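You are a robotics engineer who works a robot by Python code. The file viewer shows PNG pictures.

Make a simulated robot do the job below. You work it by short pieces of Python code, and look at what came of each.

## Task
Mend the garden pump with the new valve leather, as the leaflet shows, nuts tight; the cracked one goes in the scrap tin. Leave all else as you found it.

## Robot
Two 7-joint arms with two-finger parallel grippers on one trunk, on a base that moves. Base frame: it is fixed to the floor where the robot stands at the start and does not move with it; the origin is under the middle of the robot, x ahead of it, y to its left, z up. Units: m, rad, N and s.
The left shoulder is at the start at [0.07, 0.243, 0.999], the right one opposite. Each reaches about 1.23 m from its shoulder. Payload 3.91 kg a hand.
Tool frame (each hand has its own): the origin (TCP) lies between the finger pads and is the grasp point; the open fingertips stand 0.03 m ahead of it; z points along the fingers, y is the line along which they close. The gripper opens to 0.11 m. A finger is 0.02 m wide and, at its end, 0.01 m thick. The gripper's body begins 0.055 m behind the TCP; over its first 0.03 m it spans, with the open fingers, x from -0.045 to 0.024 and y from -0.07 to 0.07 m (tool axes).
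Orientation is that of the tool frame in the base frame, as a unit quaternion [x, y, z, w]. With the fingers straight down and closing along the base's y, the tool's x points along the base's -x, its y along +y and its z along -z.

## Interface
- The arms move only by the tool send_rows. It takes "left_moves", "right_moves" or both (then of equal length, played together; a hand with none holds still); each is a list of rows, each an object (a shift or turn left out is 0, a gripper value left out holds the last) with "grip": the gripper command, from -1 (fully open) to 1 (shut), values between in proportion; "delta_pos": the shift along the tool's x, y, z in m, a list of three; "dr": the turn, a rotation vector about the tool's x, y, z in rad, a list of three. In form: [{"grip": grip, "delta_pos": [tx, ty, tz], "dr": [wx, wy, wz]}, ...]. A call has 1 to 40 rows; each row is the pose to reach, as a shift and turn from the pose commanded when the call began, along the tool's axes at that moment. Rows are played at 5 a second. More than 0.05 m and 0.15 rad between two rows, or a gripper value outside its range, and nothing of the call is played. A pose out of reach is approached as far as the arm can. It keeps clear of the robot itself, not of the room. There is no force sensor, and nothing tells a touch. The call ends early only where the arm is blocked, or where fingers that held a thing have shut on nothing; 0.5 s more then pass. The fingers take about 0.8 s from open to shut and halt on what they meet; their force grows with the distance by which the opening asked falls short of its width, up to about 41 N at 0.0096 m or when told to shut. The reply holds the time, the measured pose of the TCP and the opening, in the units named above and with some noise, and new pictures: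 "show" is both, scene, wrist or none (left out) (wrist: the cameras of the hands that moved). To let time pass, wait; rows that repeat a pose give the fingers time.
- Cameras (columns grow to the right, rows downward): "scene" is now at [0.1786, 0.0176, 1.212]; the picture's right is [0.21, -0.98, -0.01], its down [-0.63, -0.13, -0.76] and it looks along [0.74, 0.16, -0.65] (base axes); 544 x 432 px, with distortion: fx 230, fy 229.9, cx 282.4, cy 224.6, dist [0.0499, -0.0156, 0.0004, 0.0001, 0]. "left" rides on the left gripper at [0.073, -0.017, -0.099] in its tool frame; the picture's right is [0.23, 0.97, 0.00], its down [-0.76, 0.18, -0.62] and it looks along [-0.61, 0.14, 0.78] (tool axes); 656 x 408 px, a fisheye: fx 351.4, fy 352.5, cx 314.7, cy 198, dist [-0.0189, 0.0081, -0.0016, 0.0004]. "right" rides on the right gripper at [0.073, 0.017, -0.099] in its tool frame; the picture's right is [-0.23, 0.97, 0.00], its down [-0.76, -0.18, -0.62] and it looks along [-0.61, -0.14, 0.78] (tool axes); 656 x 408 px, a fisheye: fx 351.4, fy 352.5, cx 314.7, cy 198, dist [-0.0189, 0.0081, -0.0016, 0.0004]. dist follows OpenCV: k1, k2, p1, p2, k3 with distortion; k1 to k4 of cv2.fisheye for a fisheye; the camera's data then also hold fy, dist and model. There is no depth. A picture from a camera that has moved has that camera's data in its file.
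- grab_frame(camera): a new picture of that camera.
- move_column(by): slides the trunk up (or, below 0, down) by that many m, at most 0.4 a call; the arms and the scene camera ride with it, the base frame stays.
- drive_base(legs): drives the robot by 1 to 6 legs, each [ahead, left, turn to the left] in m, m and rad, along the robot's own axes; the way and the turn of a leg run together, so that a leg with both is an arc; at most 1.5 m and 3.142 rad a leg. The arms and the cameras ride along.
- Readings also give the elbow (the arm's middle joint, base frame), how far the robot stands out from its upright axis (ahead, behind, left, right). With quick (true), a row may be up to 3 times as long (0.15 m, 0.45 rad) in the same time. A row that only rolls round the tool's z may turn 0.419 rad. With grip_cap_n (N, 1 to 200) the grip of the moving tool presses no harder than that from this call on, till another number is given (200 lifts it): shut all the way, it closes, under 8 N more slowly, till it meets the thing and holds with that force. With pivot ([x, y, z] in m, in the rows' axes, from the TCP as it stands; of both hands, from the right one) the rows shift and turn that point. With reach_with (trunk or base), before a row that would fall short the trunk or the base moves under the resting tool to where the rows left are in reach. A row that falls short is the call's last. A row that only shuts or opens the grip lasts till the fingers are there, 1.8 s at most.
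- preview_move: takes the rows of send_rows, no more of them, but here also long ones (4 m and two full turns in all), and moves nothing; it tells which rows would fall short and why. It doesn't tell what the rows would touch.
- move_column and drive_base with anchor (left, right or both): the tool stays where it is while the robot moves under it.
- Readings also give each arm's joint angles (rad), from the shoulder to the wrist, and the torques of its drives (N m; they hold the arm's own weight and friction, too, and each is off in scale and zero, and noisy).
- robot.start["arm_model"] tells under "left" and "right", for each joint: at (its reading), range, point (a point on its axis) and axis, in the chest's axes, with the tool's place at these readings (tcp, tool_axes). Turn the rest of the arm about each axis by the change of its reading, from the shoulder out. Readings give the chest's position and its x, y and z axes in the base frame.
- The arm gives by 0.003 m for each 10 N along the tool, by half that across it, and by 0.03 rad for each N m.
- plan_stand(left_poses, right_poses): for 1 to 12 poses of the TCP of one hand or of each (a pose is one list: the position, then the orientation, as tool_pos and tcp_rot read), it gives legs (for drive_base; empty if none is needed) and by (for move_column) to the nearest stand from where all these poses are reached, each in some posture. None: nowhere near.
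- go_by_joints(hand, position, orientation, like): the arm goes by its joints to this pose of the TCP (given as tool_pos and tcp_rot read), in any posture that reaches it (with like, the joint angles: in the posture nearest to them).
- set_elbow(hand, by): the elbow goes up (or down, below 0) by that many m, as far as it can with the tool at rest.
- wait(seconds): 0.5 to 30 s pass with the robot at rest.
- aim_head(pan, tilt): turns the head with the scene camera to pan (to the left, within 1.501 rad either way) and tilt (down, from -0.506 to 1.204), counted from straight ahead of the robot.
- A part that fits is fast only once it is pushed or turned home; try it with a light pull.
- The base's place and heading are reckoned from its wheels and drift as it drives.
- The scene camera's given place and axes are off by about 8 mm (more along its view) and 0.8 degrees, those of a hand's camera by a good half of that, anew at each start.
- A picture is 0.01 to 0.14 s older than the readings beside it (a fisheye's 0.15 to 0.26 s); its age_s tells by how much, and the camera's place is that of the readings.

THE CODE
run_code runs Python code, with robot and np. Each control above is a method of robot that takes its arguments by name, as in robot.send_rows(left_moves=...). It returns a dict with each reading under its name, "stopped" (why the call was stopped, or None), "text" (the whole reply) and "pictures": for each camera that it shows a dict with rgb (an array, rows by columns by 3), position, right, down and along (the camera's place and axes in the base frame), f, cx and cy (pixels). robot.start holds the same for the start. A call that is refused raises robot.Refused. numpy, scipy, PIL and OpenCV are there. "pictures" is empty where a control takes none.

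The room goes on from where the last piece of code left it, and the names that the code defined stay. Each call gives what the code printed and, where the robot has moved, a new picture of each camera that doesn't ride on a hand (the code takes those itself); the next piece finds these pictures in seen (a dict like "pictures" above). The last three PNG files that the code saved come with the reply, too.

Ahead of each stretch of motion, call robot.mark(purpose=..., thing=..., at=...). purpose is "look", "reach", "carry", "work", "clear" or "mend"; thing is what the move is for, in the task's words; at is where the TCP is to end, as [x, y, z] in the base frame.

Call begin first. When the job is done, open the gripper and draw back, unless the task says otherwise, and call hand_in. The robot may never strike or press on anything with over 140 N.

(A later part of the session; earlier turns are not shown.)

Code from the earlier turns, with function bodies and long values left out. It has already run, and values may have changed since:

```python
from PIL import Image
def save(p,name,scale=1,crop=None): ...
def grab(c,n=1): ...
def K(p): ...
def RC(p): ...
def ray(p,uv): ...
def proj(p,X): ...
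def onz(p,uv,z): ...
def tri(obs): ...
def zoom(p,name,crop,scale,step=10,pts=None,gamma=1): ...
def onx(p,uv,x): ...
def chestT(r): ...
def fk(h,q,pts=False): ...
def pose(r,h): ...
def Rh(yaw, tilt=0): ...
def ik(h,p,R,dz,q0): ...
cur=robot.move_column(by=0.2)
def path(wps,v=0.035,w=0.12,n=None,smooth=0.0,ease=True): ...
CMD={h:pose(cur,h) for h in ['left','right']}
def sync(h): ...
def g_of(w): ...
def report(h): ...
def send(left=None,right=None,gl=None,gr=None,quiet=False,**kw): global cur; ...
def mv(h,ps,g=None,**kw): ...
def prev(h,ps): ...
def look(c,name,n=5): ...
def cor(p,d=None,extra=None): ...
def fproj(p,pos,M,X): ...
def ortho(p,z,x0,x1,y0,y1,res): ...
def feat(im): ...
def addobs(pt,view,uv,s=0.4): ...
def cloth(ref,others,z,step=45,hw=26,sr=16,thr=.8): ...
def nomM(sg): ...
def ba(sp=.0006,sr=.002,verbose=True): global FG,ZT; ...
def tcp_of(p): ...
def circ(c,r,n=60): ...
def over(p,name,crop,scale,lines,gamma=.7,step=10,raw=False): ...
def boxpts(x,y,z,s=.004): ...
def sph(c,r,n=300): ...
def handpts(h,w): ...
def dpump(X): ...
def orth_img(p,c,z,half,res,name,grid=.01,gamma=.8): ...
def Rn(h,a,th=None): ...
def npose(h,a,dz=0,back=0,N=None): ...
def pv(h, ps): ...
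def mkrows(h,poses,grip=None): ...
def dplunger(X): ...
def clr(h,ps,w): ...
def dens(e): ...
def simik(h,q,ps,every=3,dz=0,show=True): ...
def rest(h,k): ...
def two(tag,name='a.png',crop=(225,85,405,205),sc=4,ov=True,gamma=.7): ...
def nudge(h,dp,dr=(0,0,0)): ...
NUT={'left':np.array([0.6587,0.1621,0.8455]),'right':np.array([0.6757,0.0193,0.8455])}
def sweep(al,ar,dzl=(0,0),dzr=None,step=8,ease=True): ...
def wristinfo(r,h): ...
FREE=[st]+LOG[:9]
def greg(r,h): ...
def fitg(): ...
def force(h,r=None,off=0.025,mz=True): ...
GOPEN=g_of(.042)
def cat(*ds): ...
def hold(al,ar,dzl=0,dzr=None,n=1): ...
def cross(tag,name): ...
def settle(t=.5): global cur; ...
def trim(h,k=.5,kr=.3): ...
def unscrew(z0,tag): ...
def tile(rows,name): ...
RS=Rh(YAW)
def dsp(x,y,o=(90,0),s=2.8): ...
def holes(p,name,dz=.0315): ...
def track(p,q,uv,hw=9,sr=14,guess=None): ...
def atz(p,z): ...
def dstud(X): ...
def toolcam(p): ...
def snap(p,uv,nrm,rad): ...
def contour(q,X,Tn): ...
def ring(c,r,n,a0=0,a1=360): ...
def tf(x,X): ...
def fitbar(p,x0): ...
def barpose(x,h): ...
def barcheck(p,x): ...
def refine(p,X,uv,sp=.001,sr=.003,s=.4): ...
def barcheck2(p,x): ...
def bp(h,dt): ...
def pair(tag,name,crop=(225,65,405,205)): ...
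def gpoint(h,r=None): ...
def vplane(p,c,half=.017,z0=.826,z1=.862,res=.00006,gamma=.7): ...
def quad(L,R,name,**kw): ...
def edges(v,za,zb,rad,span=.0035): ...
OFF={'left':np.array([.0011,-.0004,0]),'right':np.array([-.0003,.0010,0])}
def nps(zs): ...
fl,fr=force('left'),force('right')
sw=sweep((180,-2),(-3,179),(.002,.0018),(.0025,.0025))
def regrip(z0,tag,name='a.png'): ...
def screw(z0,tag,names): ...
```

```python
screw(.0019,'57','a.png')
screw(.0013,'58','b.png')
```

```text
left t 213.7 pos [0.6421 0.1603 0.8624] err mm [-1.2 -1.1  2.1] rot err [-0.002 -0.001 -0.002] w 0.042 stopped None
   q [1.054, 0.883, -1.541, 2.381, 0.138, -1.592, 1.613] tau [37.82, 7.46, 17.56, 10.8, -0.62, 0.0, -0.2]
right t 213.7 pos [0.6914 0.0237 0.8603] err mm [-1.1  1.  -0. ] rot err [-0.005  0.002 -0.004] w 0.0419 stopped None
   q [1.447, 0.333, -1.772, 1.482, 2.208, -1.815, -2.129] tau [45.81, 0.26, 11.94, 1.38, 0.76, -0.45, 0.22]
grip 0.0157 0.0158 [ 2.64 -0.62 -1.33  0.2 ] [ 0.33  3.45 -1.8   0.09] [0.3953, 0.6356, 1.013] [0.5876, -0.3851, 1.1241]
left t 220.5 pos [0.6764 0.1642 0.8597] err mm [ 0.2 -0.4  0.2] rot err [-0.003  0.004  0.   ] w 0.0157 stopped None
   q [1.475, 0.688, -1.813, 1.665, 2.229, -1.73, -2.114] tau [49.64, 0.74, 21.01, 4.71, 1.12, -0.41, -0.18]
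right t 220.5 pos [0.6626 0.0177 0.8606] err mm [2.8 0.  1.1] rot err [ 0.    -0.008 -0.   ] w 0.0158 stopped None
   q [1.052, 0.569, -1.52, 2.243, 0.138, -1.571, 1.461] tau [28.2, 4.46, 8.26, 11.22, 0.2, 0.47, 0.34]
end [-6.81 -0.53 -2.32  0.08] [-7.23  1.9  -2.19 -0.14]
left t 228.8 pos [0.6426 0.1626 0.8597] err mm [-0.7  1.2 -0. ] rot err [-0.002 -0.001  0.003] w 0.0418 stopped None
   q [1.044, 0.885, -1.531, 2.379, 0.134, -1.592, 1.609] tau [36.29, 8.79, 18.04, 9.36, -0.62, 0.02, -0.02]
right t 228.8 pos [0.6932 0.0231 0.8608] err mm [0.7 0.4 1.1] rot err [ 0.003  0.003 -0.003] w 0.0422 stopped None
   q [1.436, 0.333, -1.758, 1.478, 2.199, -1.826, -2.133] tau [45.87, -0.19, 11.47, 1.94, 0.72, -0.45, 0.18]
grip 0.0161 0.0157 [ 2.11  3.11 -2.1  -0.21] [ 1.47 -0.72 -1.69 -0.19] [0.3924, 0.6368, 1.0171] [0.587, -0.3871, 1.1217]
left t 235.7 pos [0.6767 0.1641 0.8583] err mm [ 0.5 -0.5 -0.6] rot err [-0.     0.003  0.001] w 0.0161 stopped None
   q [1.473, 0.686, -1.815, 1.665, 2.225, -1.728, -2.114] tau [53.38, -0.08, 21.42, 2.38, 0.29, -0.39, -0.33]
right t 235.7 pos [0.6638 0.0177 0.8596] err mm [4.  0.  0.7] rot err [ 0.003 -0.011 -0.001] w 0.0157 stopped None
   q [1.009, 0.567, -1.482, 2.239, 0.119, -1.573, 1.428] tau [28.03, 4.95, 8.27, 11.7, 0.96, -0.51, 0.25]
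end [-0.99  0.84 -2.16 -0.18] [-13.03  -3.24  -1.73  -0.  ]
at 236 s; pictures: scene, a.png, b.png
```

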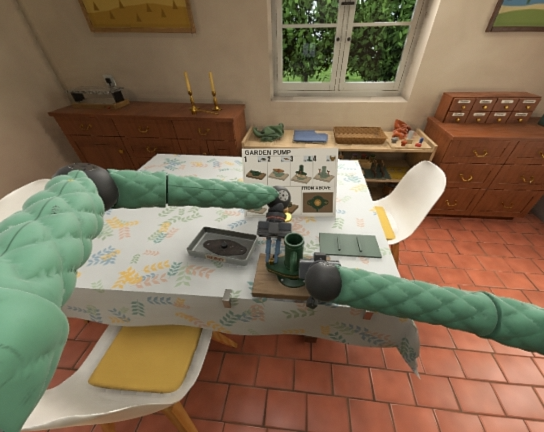

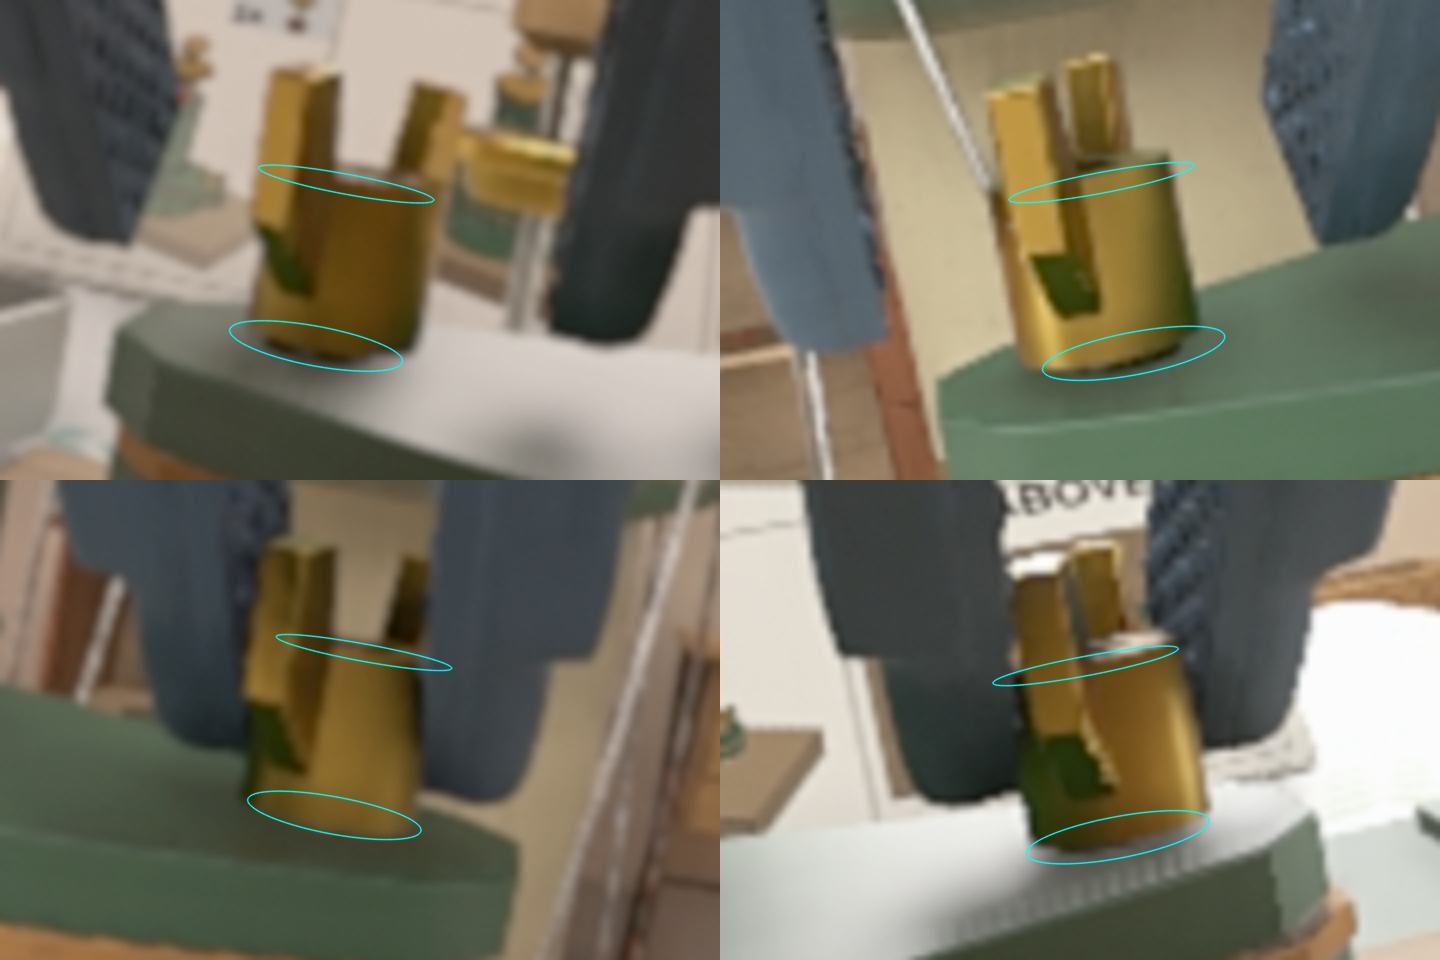

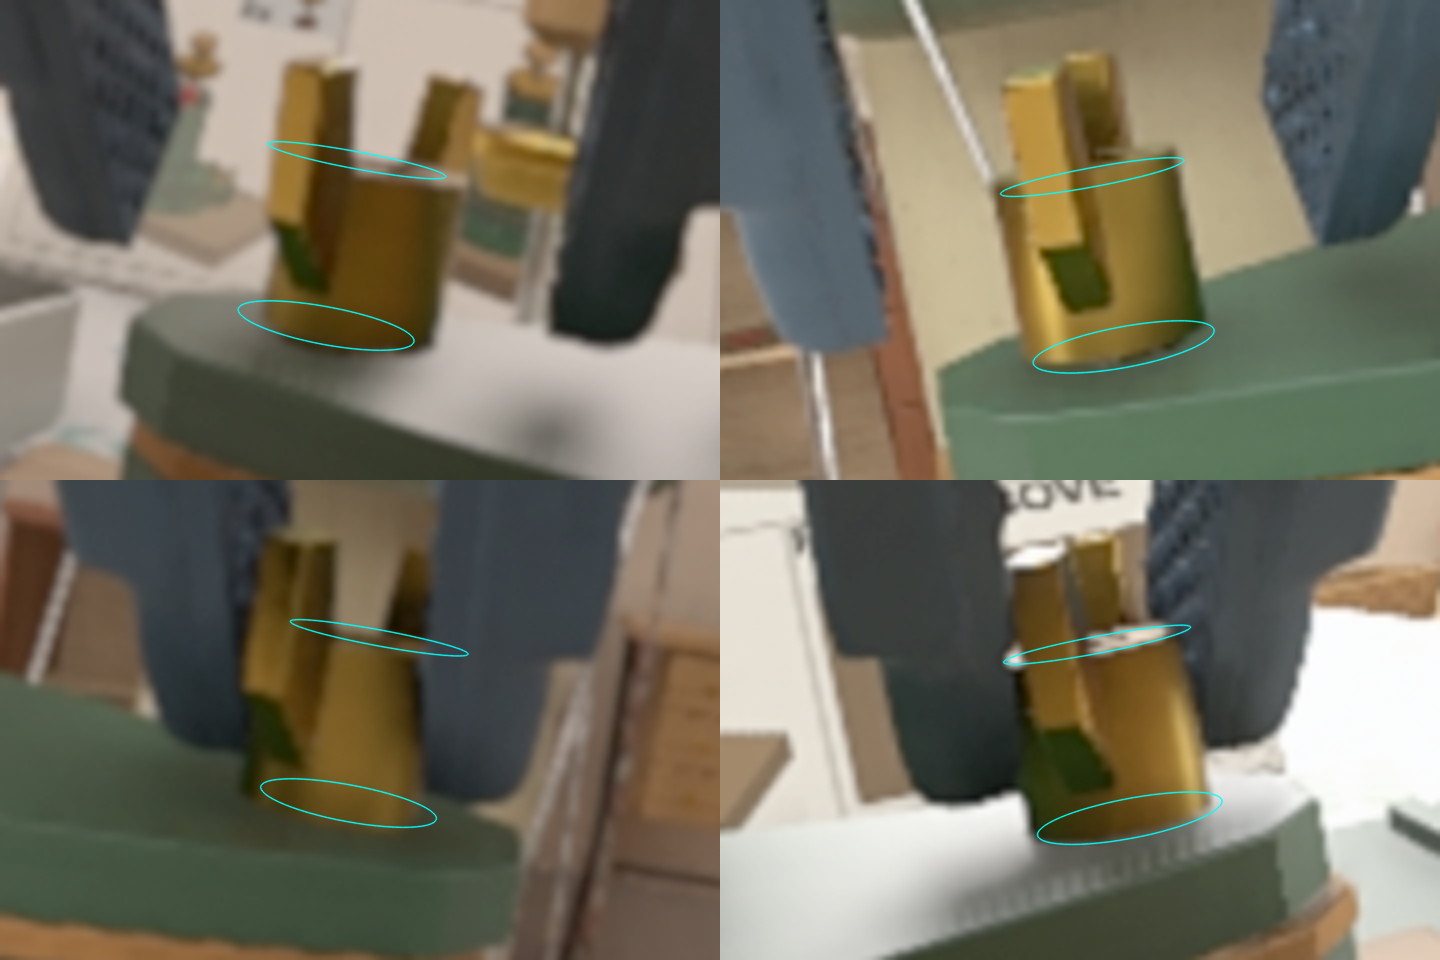

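```python
NUT['right'][0]=0.6771;NUT['left'][1]=0.1630;fitg()
regrip(.0006,'59','t3.png')
send(**sweep((180,70),(-3,107),(.0006,.0002)),gl=1,gr=1);print('end',force('left'),force('right'))
two('59','t4.png');tile([['t3.png'],['t4.png']],'a.png')
```

```text
left t 243.0 pos [0.6436 0.1612 0.8593] err mm [0.3 0.1 0.3] rot err [-0.001  0.004 -0.005] w 0.0416 stopped None
   q [1.058, 0.885, -1.545, 2.379, 0.145, -1.587, 1.611] tau [35.71, 7.84, 18.04, 11.7, -0.88, 0.25, -0.16]
right t 243.0 pos [0.6941 0.022  0.8572] err mm [ 0.7 -0.7 -1.8] rot err [ 0.002 -0.004 -0.005] w 0.0417 stopped None
   q [1.436, 0.333, -1.758, 1.477, 2.192, -1.822, -2.135] tau [46.15, -0.72, 11.59, 1.96, 0.69, -0.37, 0.09]
grip 0.0157 0.0158 [ 1.28  0.29 -2.29  0.11] [-3.43  2.05  0.17 -0.17] [0.3897, 0.638, 1.0185] [0.5895, -0.382, 1.1257]
left t 247.6 pos [0.6646 0.1792 0.858 ] err mm [ 1.1  0.1 -0.6] rot err [-0.005  0.003  0.003] w 0.0157 stopped None
   q [1.403, 1.051, -1.768, 1.97, 2.265, -0.817, -1.342] tau [43.68, -0.4, 23.23, 6.63, 0.56, 0.99, -0.58]
right t 247.6 pos [0.6746 0.0031 0.8586] err mm [ 0.5 -0.5 -0. ] rot err [0.014 0.002 0.028] w 0.0158 stopped None
   q [1.787, 0.654, -2.276, 2.066, 1.625, -0.063, -0.218] tau [35.39, -3.23, 9.12, 4.17, 0.34, -0.4, 0.01]
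end [ 3.43 -6.28 -1.09 -0.59] [-7.06 -4.18 -1.35  0.21]
at 248 s; pictures: scene, a.png
```

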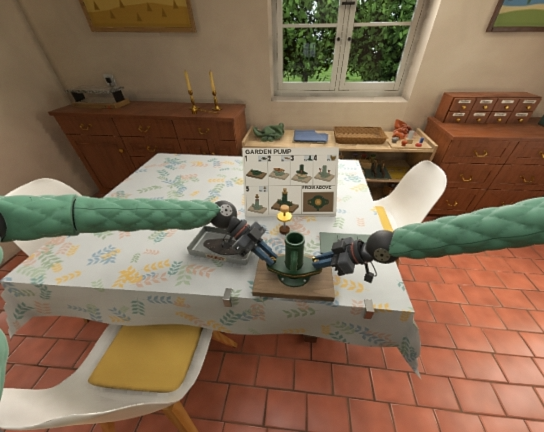

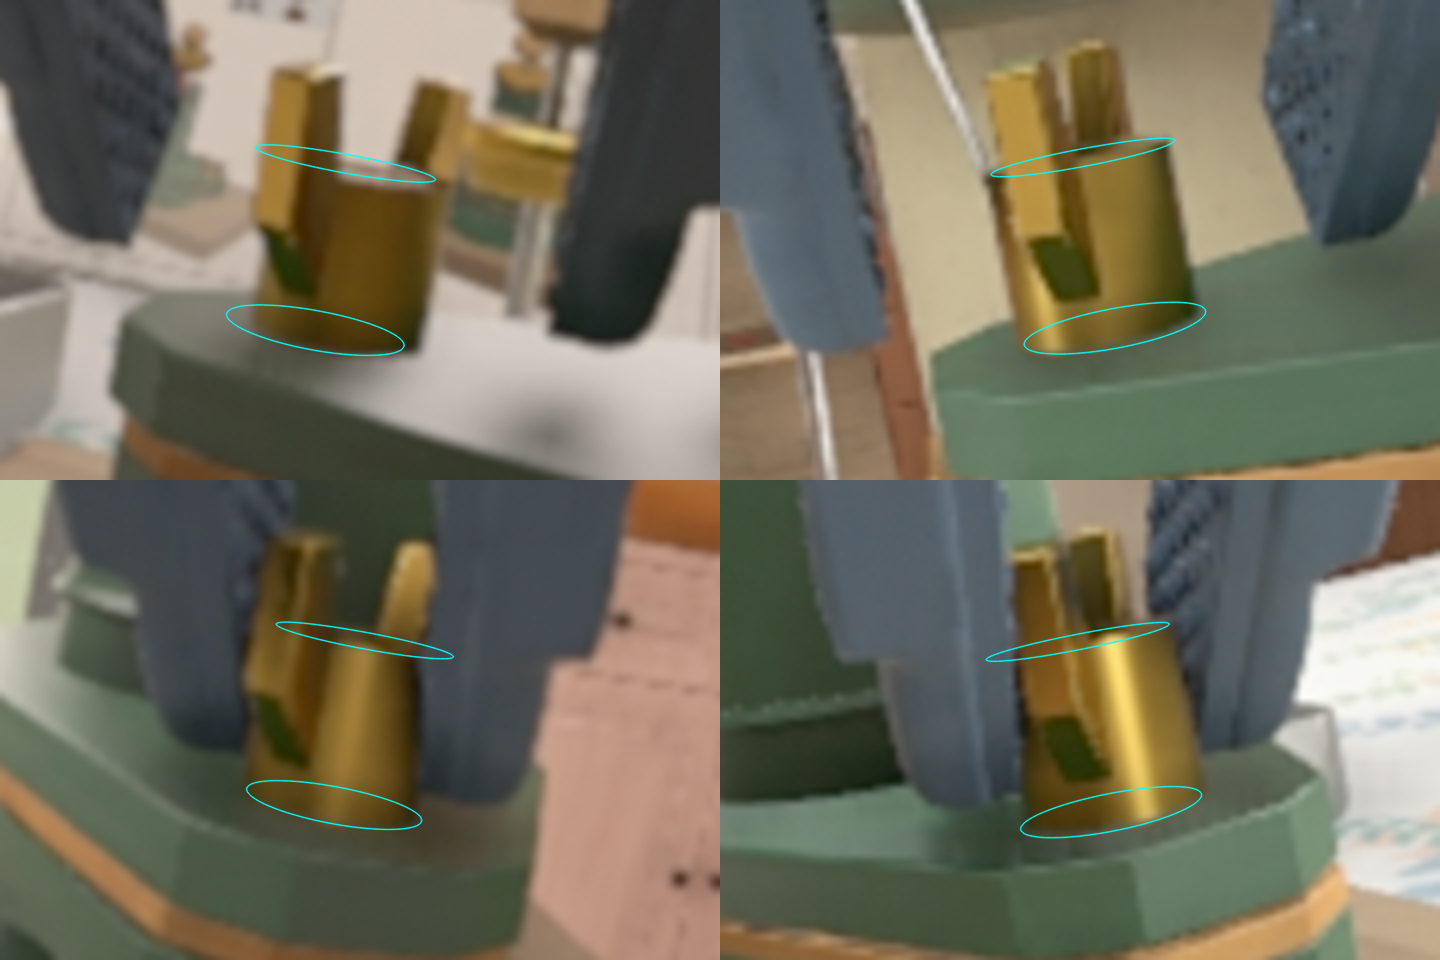

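```python
sw=sweep((70,30),(107,147),(.0002,0))
print(robot.preview_move(left_moves=mkrows('left',sw['left']),right_moves=mkrows('right',sw['right']))['text'])
send(**sw,gl=1,gr=1);fl,fr=force('left'),force('right');print('end',fl,fr)
two('60','t3.png')
if max(cur['left_width'],cur['right_width'])<.0163 and min(fl[3],fr[3])>-.9:
    send(**sweep((30,-2),(147,179),(0,0)),gl=1,gr=1);print('end',force('left'),force('right'))
two('61','t4.png');tile([['t3.png'],['t4.png']],'a.png')
```

```text
every row is in reach
left t 249.4 pos [0.6731 0.173  0.8591] err mm [0.1 0.1 0.7] rot err [0.003 0.001 0.002] w 0.0157 stopped None
   q [1.419, 0.85, -1.751, 1.752, 2.32, -1.391, -1.791] tau [48.49, -0.52, 22.99, 5.55, 1.35, 1.17, -0.5]
right t 249.4 pos [0.6644 0.0097 0.8588] err mm [0.  0.4 0.4] rot err [-0.005 -0.004  0.005] w 0.0158 stopped None
   q [1.105, 0.747, -1.538, 2.243, 0.347, -0.981, 1.037] tau [32.24, 8.87, 10.56, 6.04, -0.91, 0.14, 0.3]
end [ 0.18 -8.67 -1.76 -0.4 ] [ 1.31 -0.96 -0.87 -0.08]
left t 250.9 pos [0.676  0.1649 0.8587] err mm [-0.2  0.6  0.3] rot err [0.001 0.003 0.007] w 0.0157 stopped None
   q [1.457, 0.688, -1.796, 1.662, 2.22, -1.735, -2.103] tau [49.64, 0.21, 20.34, 3.72, 0.78, 0.02, -0.32]
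right t 250.9 pos [0.661  0.0172 0.8588] err mm [ 0.3 -0.5  0.4] rot err [-0.001  0.001  0.006] w 0.0158 stopped None
   q [0.995, 0.569, -1.466, 2.239, 0.127, -1.571, 1.41] tau [29.53, 9.41, 8.85, 7.58, -0.68, -1.64, 0.29]
end [-4.96 -1.85 -4.09 -0.13] [-3.4  -8.16 -0.79 -0.08]
at 251 s; pictures: scene, a.png
```

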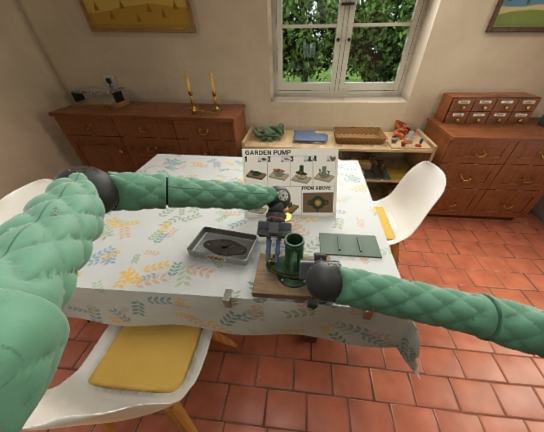

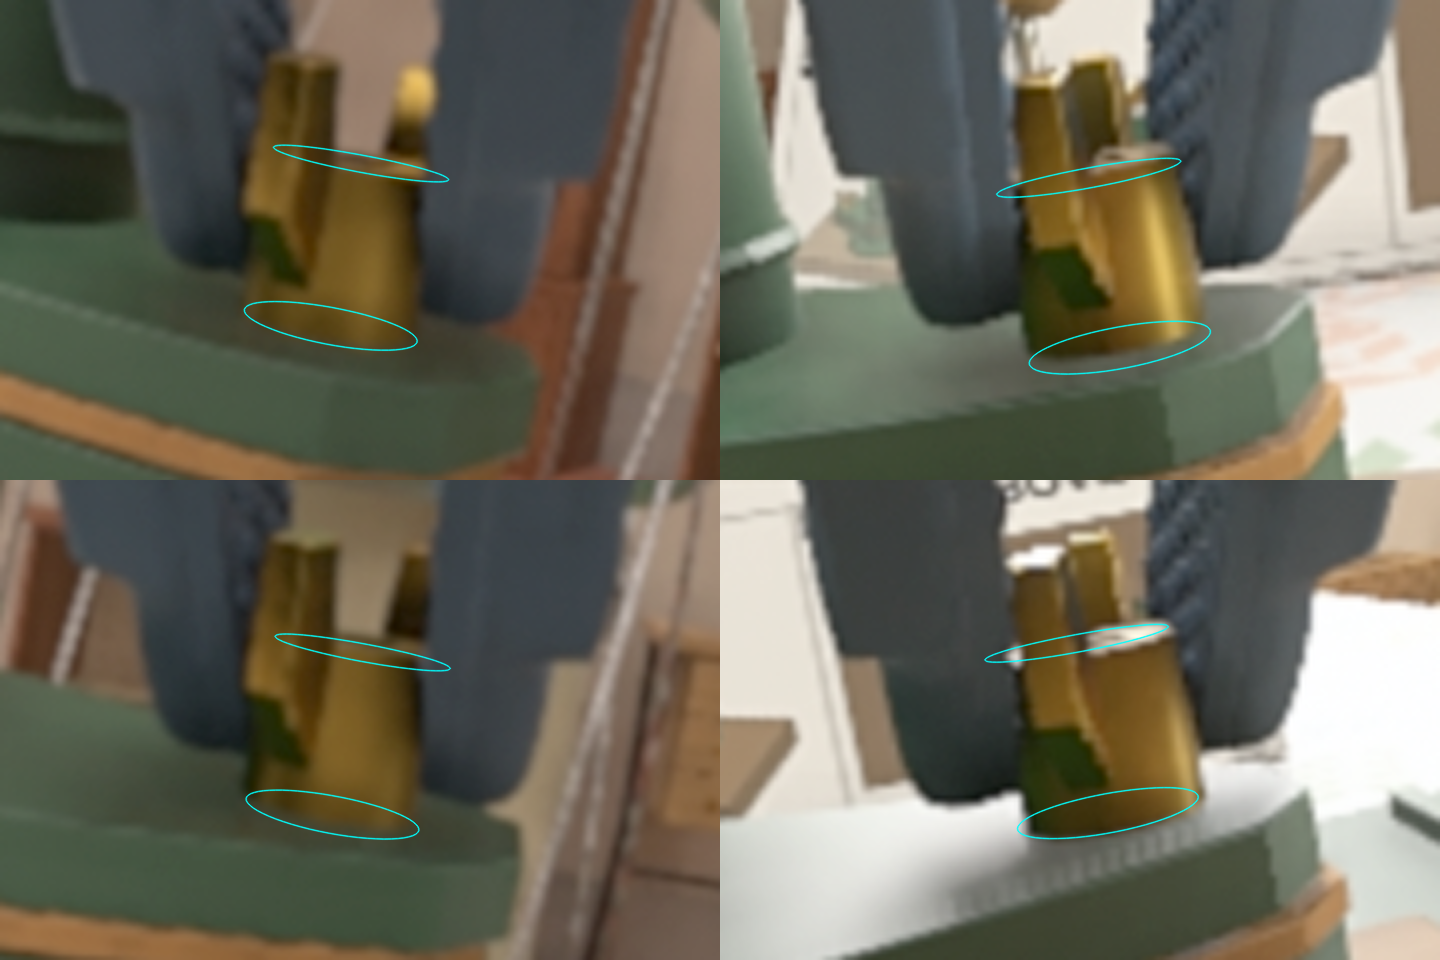

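```python
regrip(.0002,'62','t3.png')
send(**sweep((180,125),(-3,52),(.0002,0)),gl=1,gr=1);print('end',force('left'),force('right'))
two('62','t4.png')
send(**sweep((125,100),(52,77),(0,0),step=6),gl=1,gr=1);print('end',force('left'),force('right'))
two('63','t5.png');tile([['t3.png'],['t4.png'],['t5.png']],'a.png')
```

```text
left t 258.3 pos [0.6429 0.1614 0.8569] err mm [-0.4  0.3 -1.7] rot err [ 0.    -0.001  0.002] w 0.0419 stopped None
   q [1.044, 0.881, -1.531, 2.375, 0.136, -1.59, 1.607] tau [37.29, 10.1, 18.38, 10.74, -0.82, 0.37, -0.27]
right t 258.3 pos [0.6932 0.0216 0.858 ] err mm [-0.2 -1.1 -0.6] rot err [-0.     0.004 -0.004] w 0.0416 stopped None
   q [1.424, 0.337, -1.74, 1.475, 2.185, -1.838, -2.126] tau [45.31, -0.07, 11.67, 3.31, 0.81, -0.42, 0.17]
grip 0.0157 0.0159 [ 2.26 -1.09 -2.04 -0.26] [-2.43  1.99  0.56  0.08] [0.393, 0.6363, 1.0132] [0.586, -0.3868, 1.1212]
left t 261.2 pos [0.6499 0.1749 0.8569] err mm [ 1.2 -0.5 -1.5] rot err [-0.006 -0.002  0.003] w 0.0164 stopped None
   q [1.286, 1.147, -1.745, 2.288, 0.559, -0.52, 0.768] tau [32.3, 7.08, 19.03, 10.16, -0.1, 0.67, -0.21]
right t 261.2 pos [0.6892 0.0079 0.8586] err mm [ 0.5 -0.2  0.2] rot err [0.003 0.002 0.   ] w 0.0166 stopped None
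   q [1.368, 0.616, -1.682, 1.714, 2.283, -1.161, -1.527] tau [42.34, 3.54, 12.56, 2.68, 0.66, 0.4, 0.4]
end [-1.85  0.55  0.37  0.01] [ 1.27 -0.21 -0.69 -0.25]
left t 262.8 pos [0.6554 0.178  0.8579] err mm [ 0.4 -0.9 -0.5] rot err [-0.004  0.001  0.014] w 0.0163 stopped None
   q [1.698, 1.082, -2.182, 2.162, 1.77, -0.234, -0.543] tau [40.72, -3.17, 19.16, 3.74, -0.29, 0.43, -0.64]
right t 262.8 pos [0.6836 0.0051 0.8581] err mm [ 0.9  0.8 -0.3] rot err [-0.006  0.003  0.026] w 0.016 stopped None
   q [1.389, 0.721, -1.731, 1.873, 2.176, -0.789, -1.194] tau [39.98, 5.75, 11.62, 4.77, 0.58, 0.4, 0.61]
end [ 0.78  4.43  1.05 -0.68] [-0.67 -2.6  -0.08 -0.58]
at 263 s; pictures: scene, a.png
```

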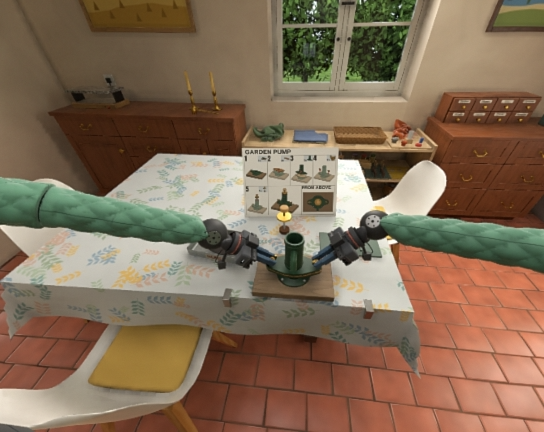

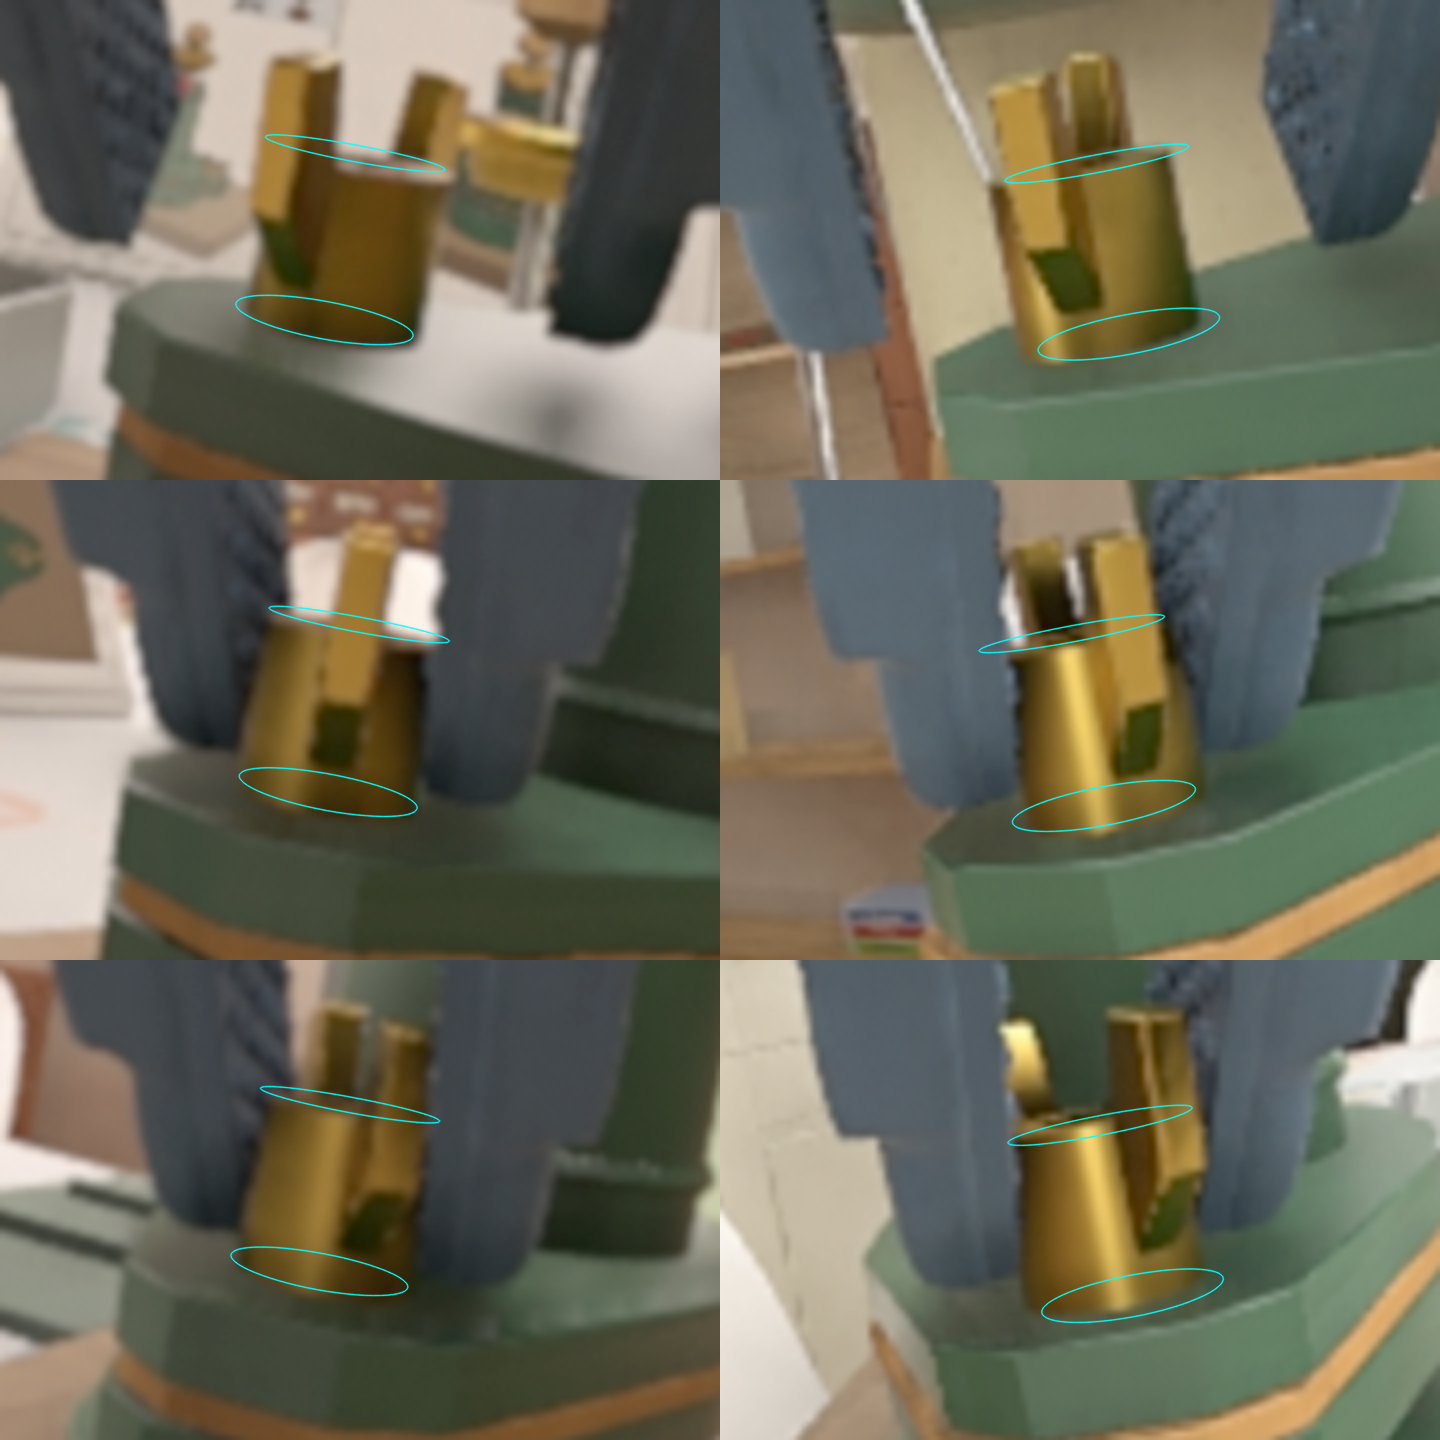

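```python
send(**sweep((100,89),(77,88),(0,0),step=4),gl=1,gr=1);print('end',force('left'),force('right'))
two('64','t5.png');pair('63','t4.png',(225,85,405,205));tile([['t4.png'],['t5.png']],'a.png')
look('scene','S64',8);zoom(S64,'b.png',(250,225,340,295),12,0)
```

```text
left t 264.0 pos [0.6584 0.1782 0.857 ] err mm [ 0.3 -1.3 -1.4] rot err [-0.002 -0.001  0.034] w 0.0161 stopped None
   q [1.518, 1.105, -1.948, 2.101, 2.051, -0.443, -0.948] tau [40.15, -0.33, 22.75, 5.62, 0.33, 0.43, -0.41]
right t 264.0 pos [0.6808 0.0036 0.858 ] err mm [ 1.2  0.1 -0.4] rot err [-0.004  0.005  0.036] w 0.0163 stopped None
   q [1.429, 0.75, -1.798, 1.941, 2.079, -0.604, -0.993] tau [37.66, 4.69, 12.05, 4.5, 0.88, 0.95, 0.85]
end [-0.68  0.41  2.76 -0.33] [-1.96 -0.77  1.02 -0.99]
at 264 s; pictures: scene, a.png, b.png
```

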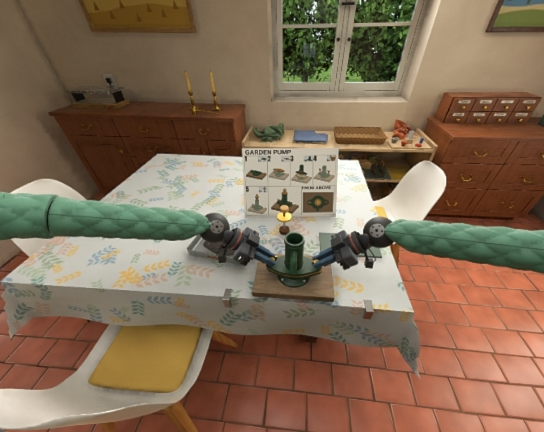

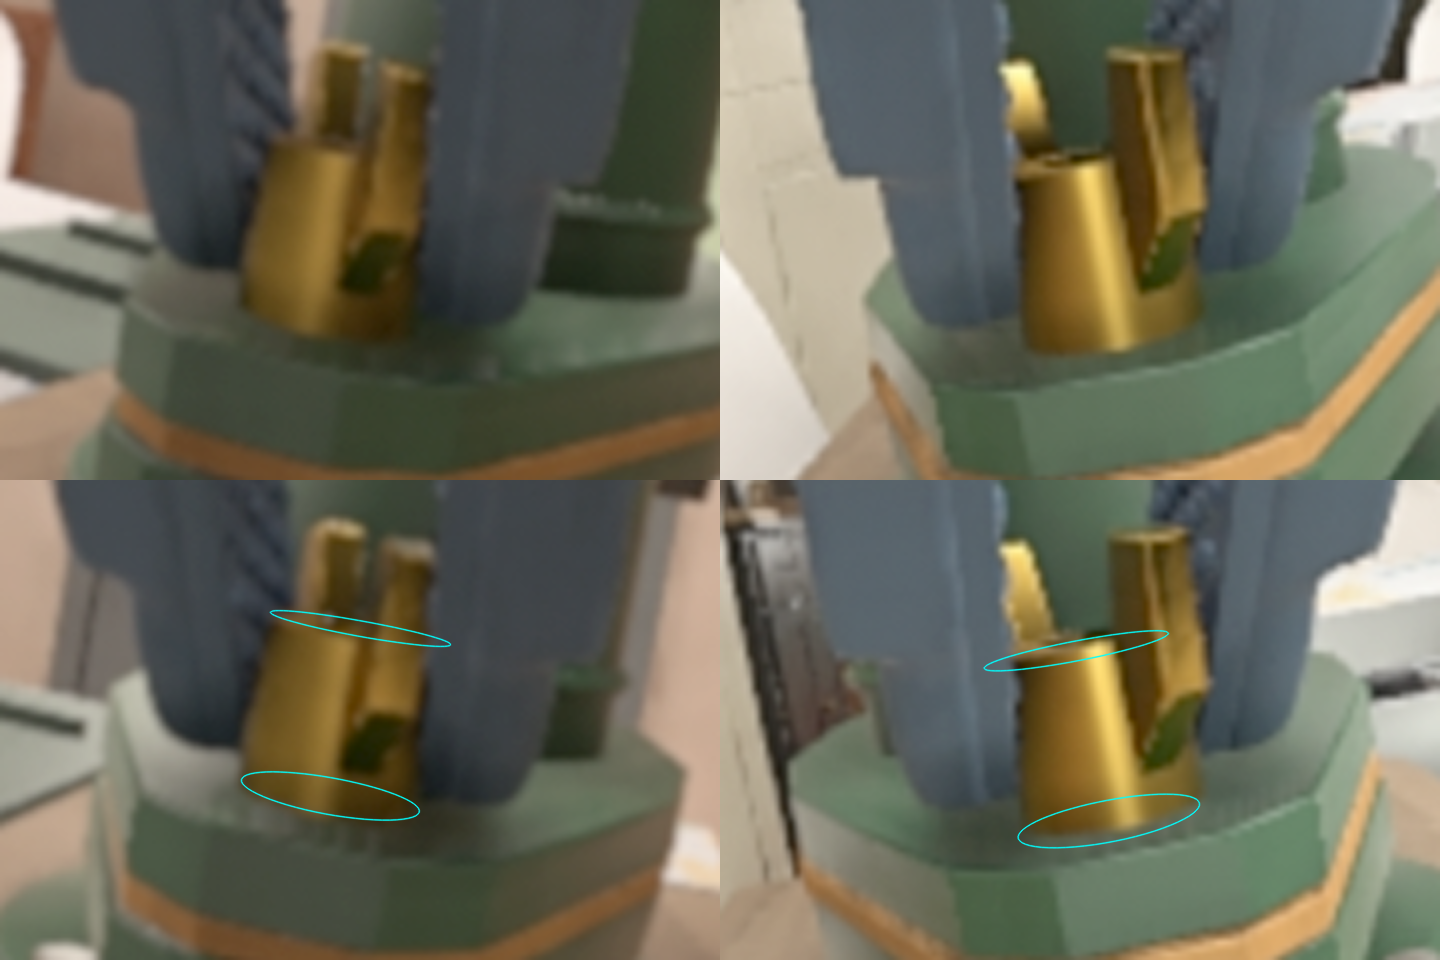

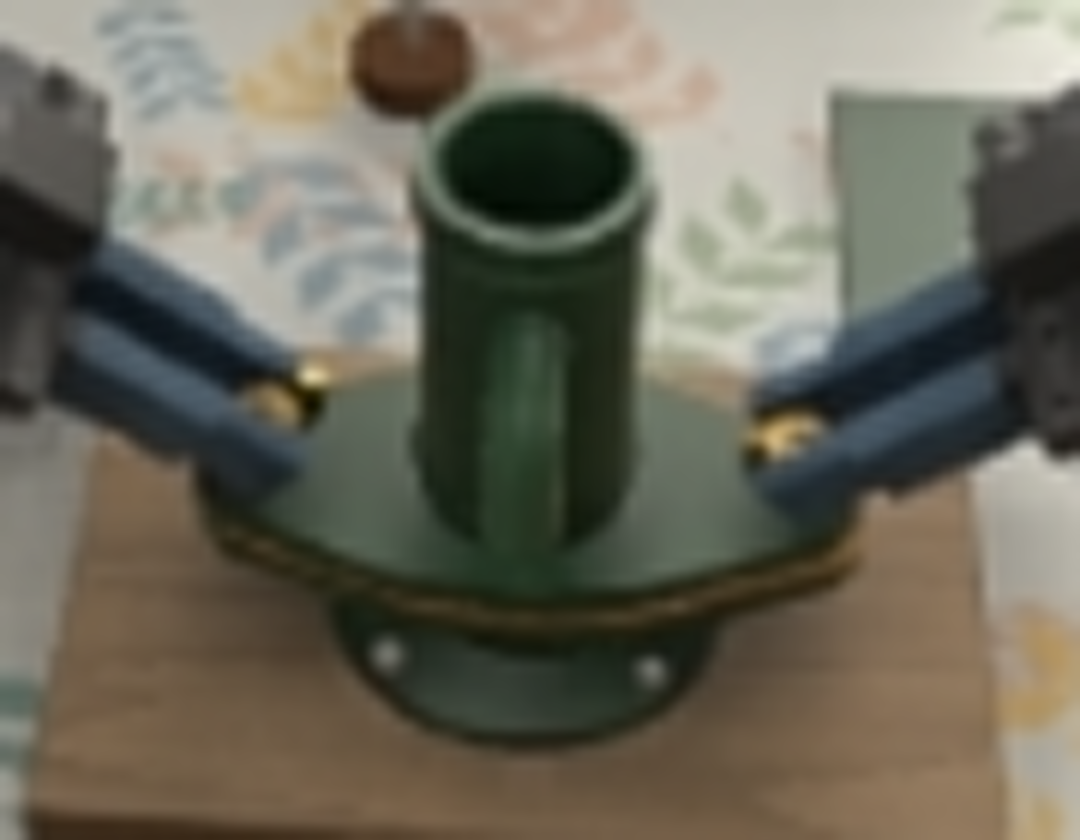

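```python
send(**sweep((89,80),(88,97),(0,0),step=4),gl=1,gr=1);print('end',force('left'),force('right'))
two('65','t5.png',ov=False);pair('64','t4.png',(225,85,405,205));tile([['t4.png'],['t5.png']],'a.png')
```

```text
left t 265.2 pos [0.6605 0.1784 0.8583] err mm [-0.2 -1.1 -0.1] rot err [-0.    -0.005  0.034] w 0.0177 stopped None
   q [1.463, 1.087, -1.864, 2.046, 2.18, -0.6, -1.161] tau [41.49, 0.49, 23.05, 5.17, 0.31, 1.1, -0.75]
right t 265.2 pos [0.6787 0.0034 0.8588] err mm [1.7 0.  0.4] rot err [0.    0.002 0.04 ] w 0.0182 stopped None
   q [1.517, 0.756, -1.92, 1.998, 1.97, -0.417, -0.785] tau [38.56, 2.13, 11.18, 5.11, 0.66, 1.17, 0.82]
end [ 4.57 -4.53  0.39 -0.82] [-1.66  0.54  0.5  -0.94]
at 265 s; pictures: scene, a.png
```

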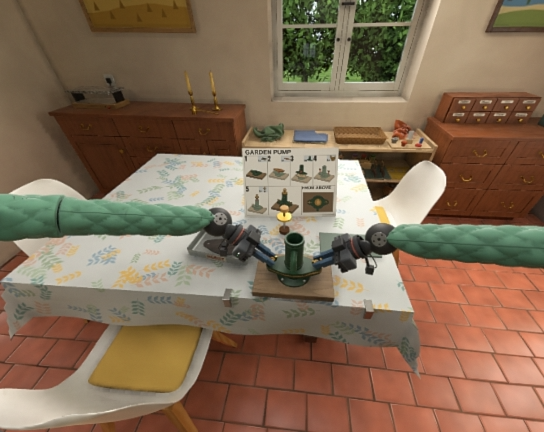

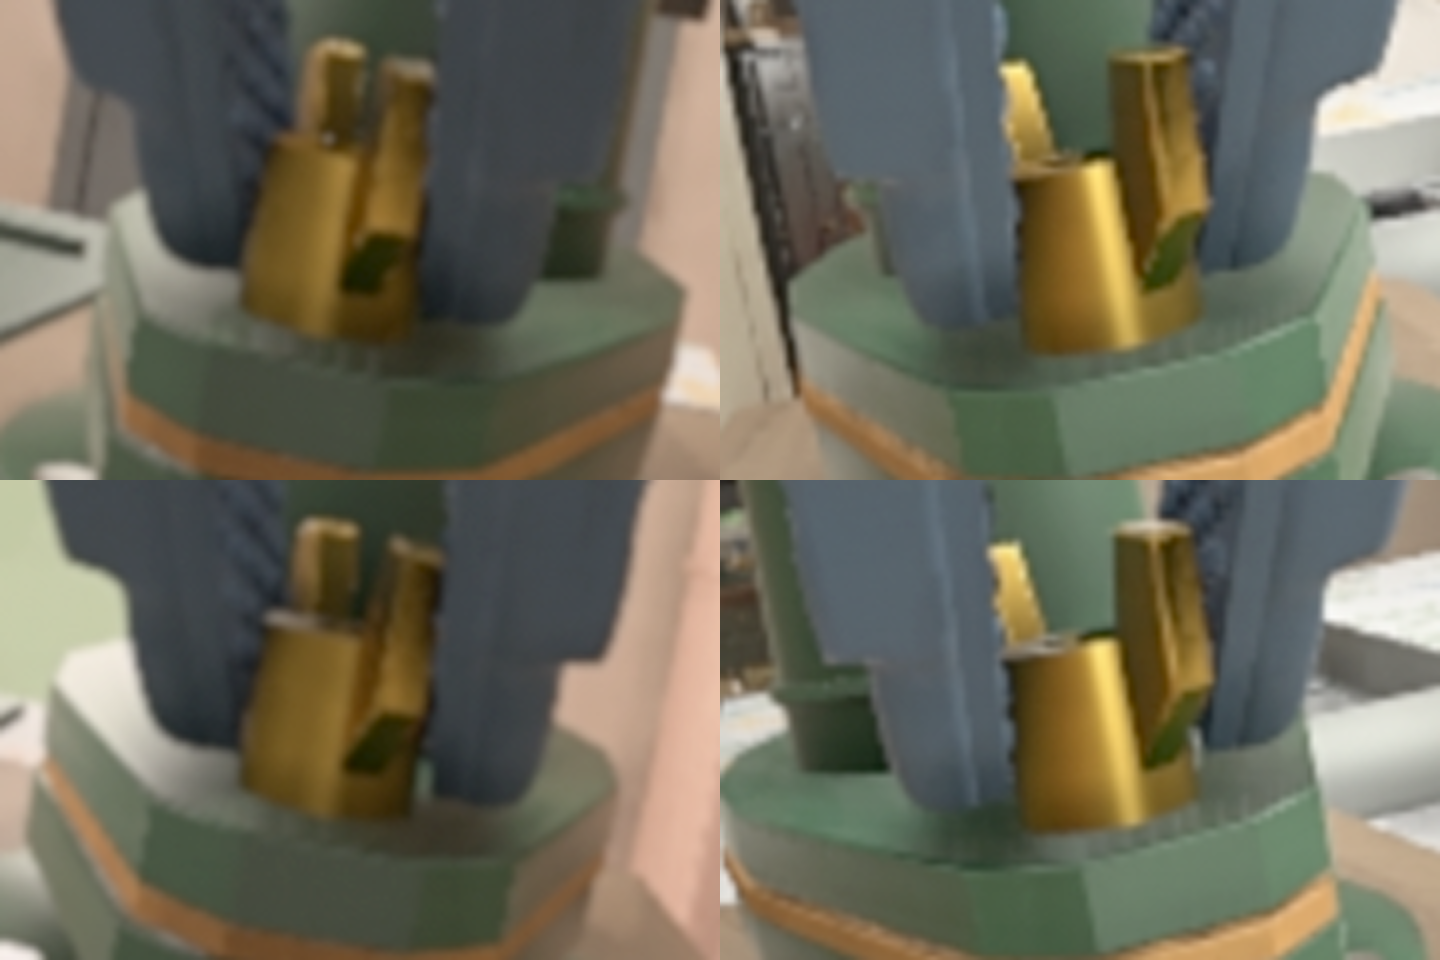

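```python
robot.mark(purpose='clear',thing='both wing nuts',at=list(npose('right',90,0,.11)[0]))
send(left=[CMD['left']],right=[CMD['right']],gl=GOPEN,gr=GOPEN);FREE.append(cur)
two('66','t5.png',ov=False);pair('65','t4.png',(225,85,405,205));tile([['t4.png'],['t5.png']],'a.png')
for h in CMD: trim(h,.4,.2)
PG=np.array([0.8938,0.1692,0.8835])
pl=path([CMD['left'],npose('left',80,0,.06),(np.array([0.70,0.265,0.945]),Rn('left',85)),(PG+[-.003,0,.085],RS),(PG+[0,0,.02],RS)],smooth=.04)+[(PG+[0,0,.005],RS),(PG,RS)]
pr=path([CMD['right'],npose('right',90,0,.115)],n=7);pr+=[pr[-1]]*(len(pl)-len(pr))
clr('left',pl,.06)
print(robot.preview_move(left_moves=mkrows('left',pl),right_moves=mkrows('right',pr))['text'])
simik('left',cur['left_joint angles'],pl,3)
```

```text
left t 266.7 pos [0.6597 0.1795 0.8585] err mm [-1.  -0.   0.1] rot err [0.001 0.002 0.001] w 0.0418 stopped None
   q [1.454, 1.084, -1.848, 2.033, 2.203, -0.639, -1.196] tau [41.31, 1.82, 23.1, 4.08, 0.53, 0.51, -0.14]
right t 266.7 pos [0.6778 0.0039 0.8594] err mm [0.8 0.5 1. ] rot err [ 0.    -0.003  0.006] w 0.0419 stopped None
   q [1.545, 0.752, -1.957, 2.012, 1.927, -0.372, -0.716] tau [36.42, 0.24, 11.56, 2.96, 0.17, 0.72, 0.24]
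left pump [44, 71, 93, 105, 102, 95, 91, 91, 93, 98, 102, 106, 112, 121, 132, 132, 136, 142, 143, 127, 120, 115, 114] 
 plunger [157, 161, 159, 154, 141, 128, 117, 106, 97, 88, 81, 74, 68, 62, 58, 54, 53, 52, 39, 13, 12, 12, 9] 
 zmin 0.842754785866631
every row is in reach
[ 1.46  1.11 -1.84  2.03  2.22 -0.67 -1.21] [0.37 0.71 1.15]
[ 1.55  1.2  -1.8   2.    2.27 -0.77 -1.14] [0.34 0.73 1.18]
[ 1.71  1.12 -1.92  1.99  2.02 -0.7  -0.59] [0.37 0.72 1.21]
[ 1.84  1.01 -2.03  1.96  1.81 -0.72 -0.03] [0.42 0.68 1.26]
[ 1.91  0.86 -2.1   1.88  1.72 -0.83  0.41] [0.47 0.63 1.3 ]
[ 1.95  0.71 -2.14  1.76  1.76 -0.98  0.73] [0.52 0.57 1.32]
[ 1.94  0.56 -2.18  1.58  1.87 -1.15  0.96] [0.56 0.5  1.33]
[ 1.86  0.52 -2.2   1.53  1.84 -1.09  0.99] [0.58 0.49 1.3 ]
[ 1.85  0.52 -2.21  1.53  1.84 -1.09  0.99] [0.58 0.49 1.3 ]
at 267 s; pictures: scene, a.png
```

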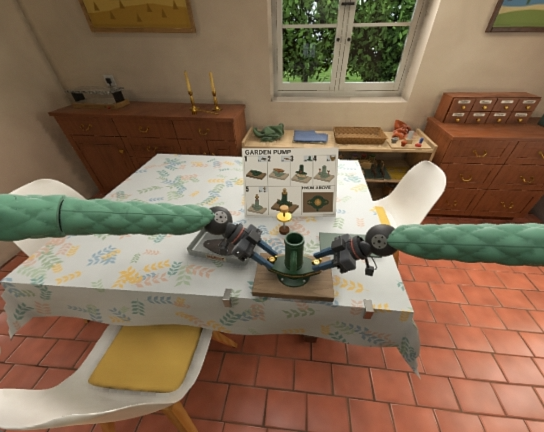

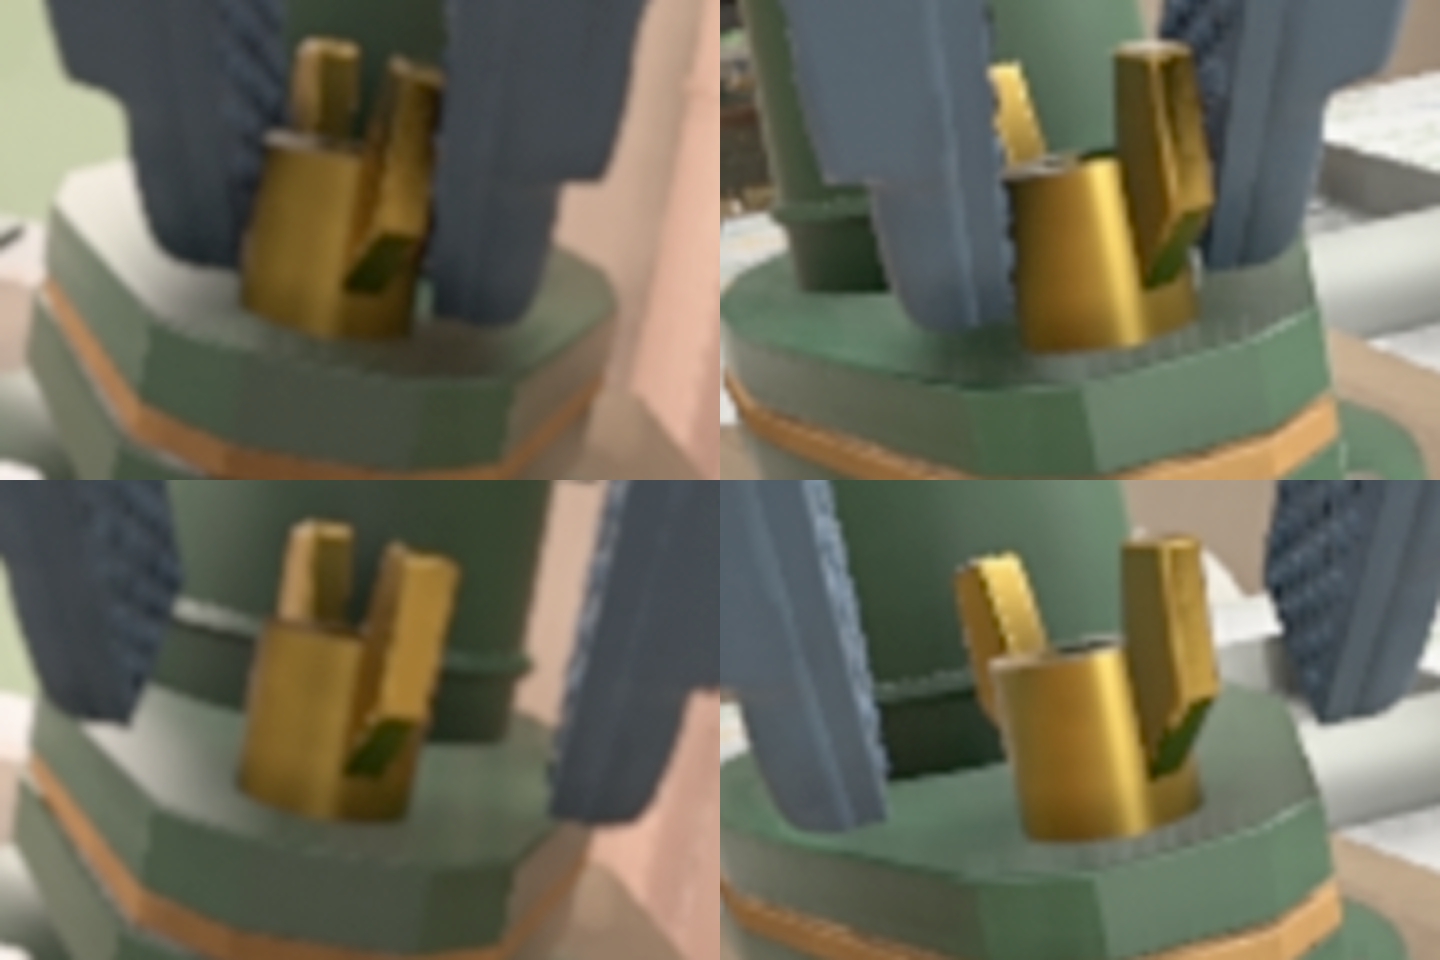

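```python
robot.mark(purpose='reach',thing='plunger of the garden pump',at=list(PG))
send(left=pl,right=pr,gl=np.r_[[GOPEN]*3,np.linspace(GOPEN,g_of(.06),8),[g_of(.06)]*(len(pl)-11)],gr=GOPEN);FREE.append(cur)
look('left','L67');look('right','R67')
zoom(L67,'t1.png',(200,20,430,260),3,20);zoom(L5,'t2.png',(200,20,430,260),3,20);tile([['t1.png','t2.png']],'a.png')
save(R67,'r.png',2);Image.open('r.png').rotate(180).save('r.png')
```

```text
left t 272.3 pos [0.8937 0.1675 0.883 ] err mm [-0.1 -1.7 -0.5] rot err [ 0.002 -0.002  0.002] w 0.0608 stopped None
   q [1.826, 0.543, -2.157, 1.539, 1.798, -1.117, 1.005] tau [58.14, -4.51, 22.32, -1.54, 0.19, 0.2, -0.13]
right t 272.3 pos [ 0.6902 -0.0875  0.9312] err mm [ 0.7 -1.   2. ] rot err [ 0.004 -0.     0.005] w 0.0419 stopped None
   q [1.506, 0.93, -1.756, 2.016, 2.155, -0.684, -1.012] tau [34.02, 2.11, 11.39, 2.88, 0.29, 0.5, 0.33]
at 272 s; pictures: scene, a.png, r.png
```

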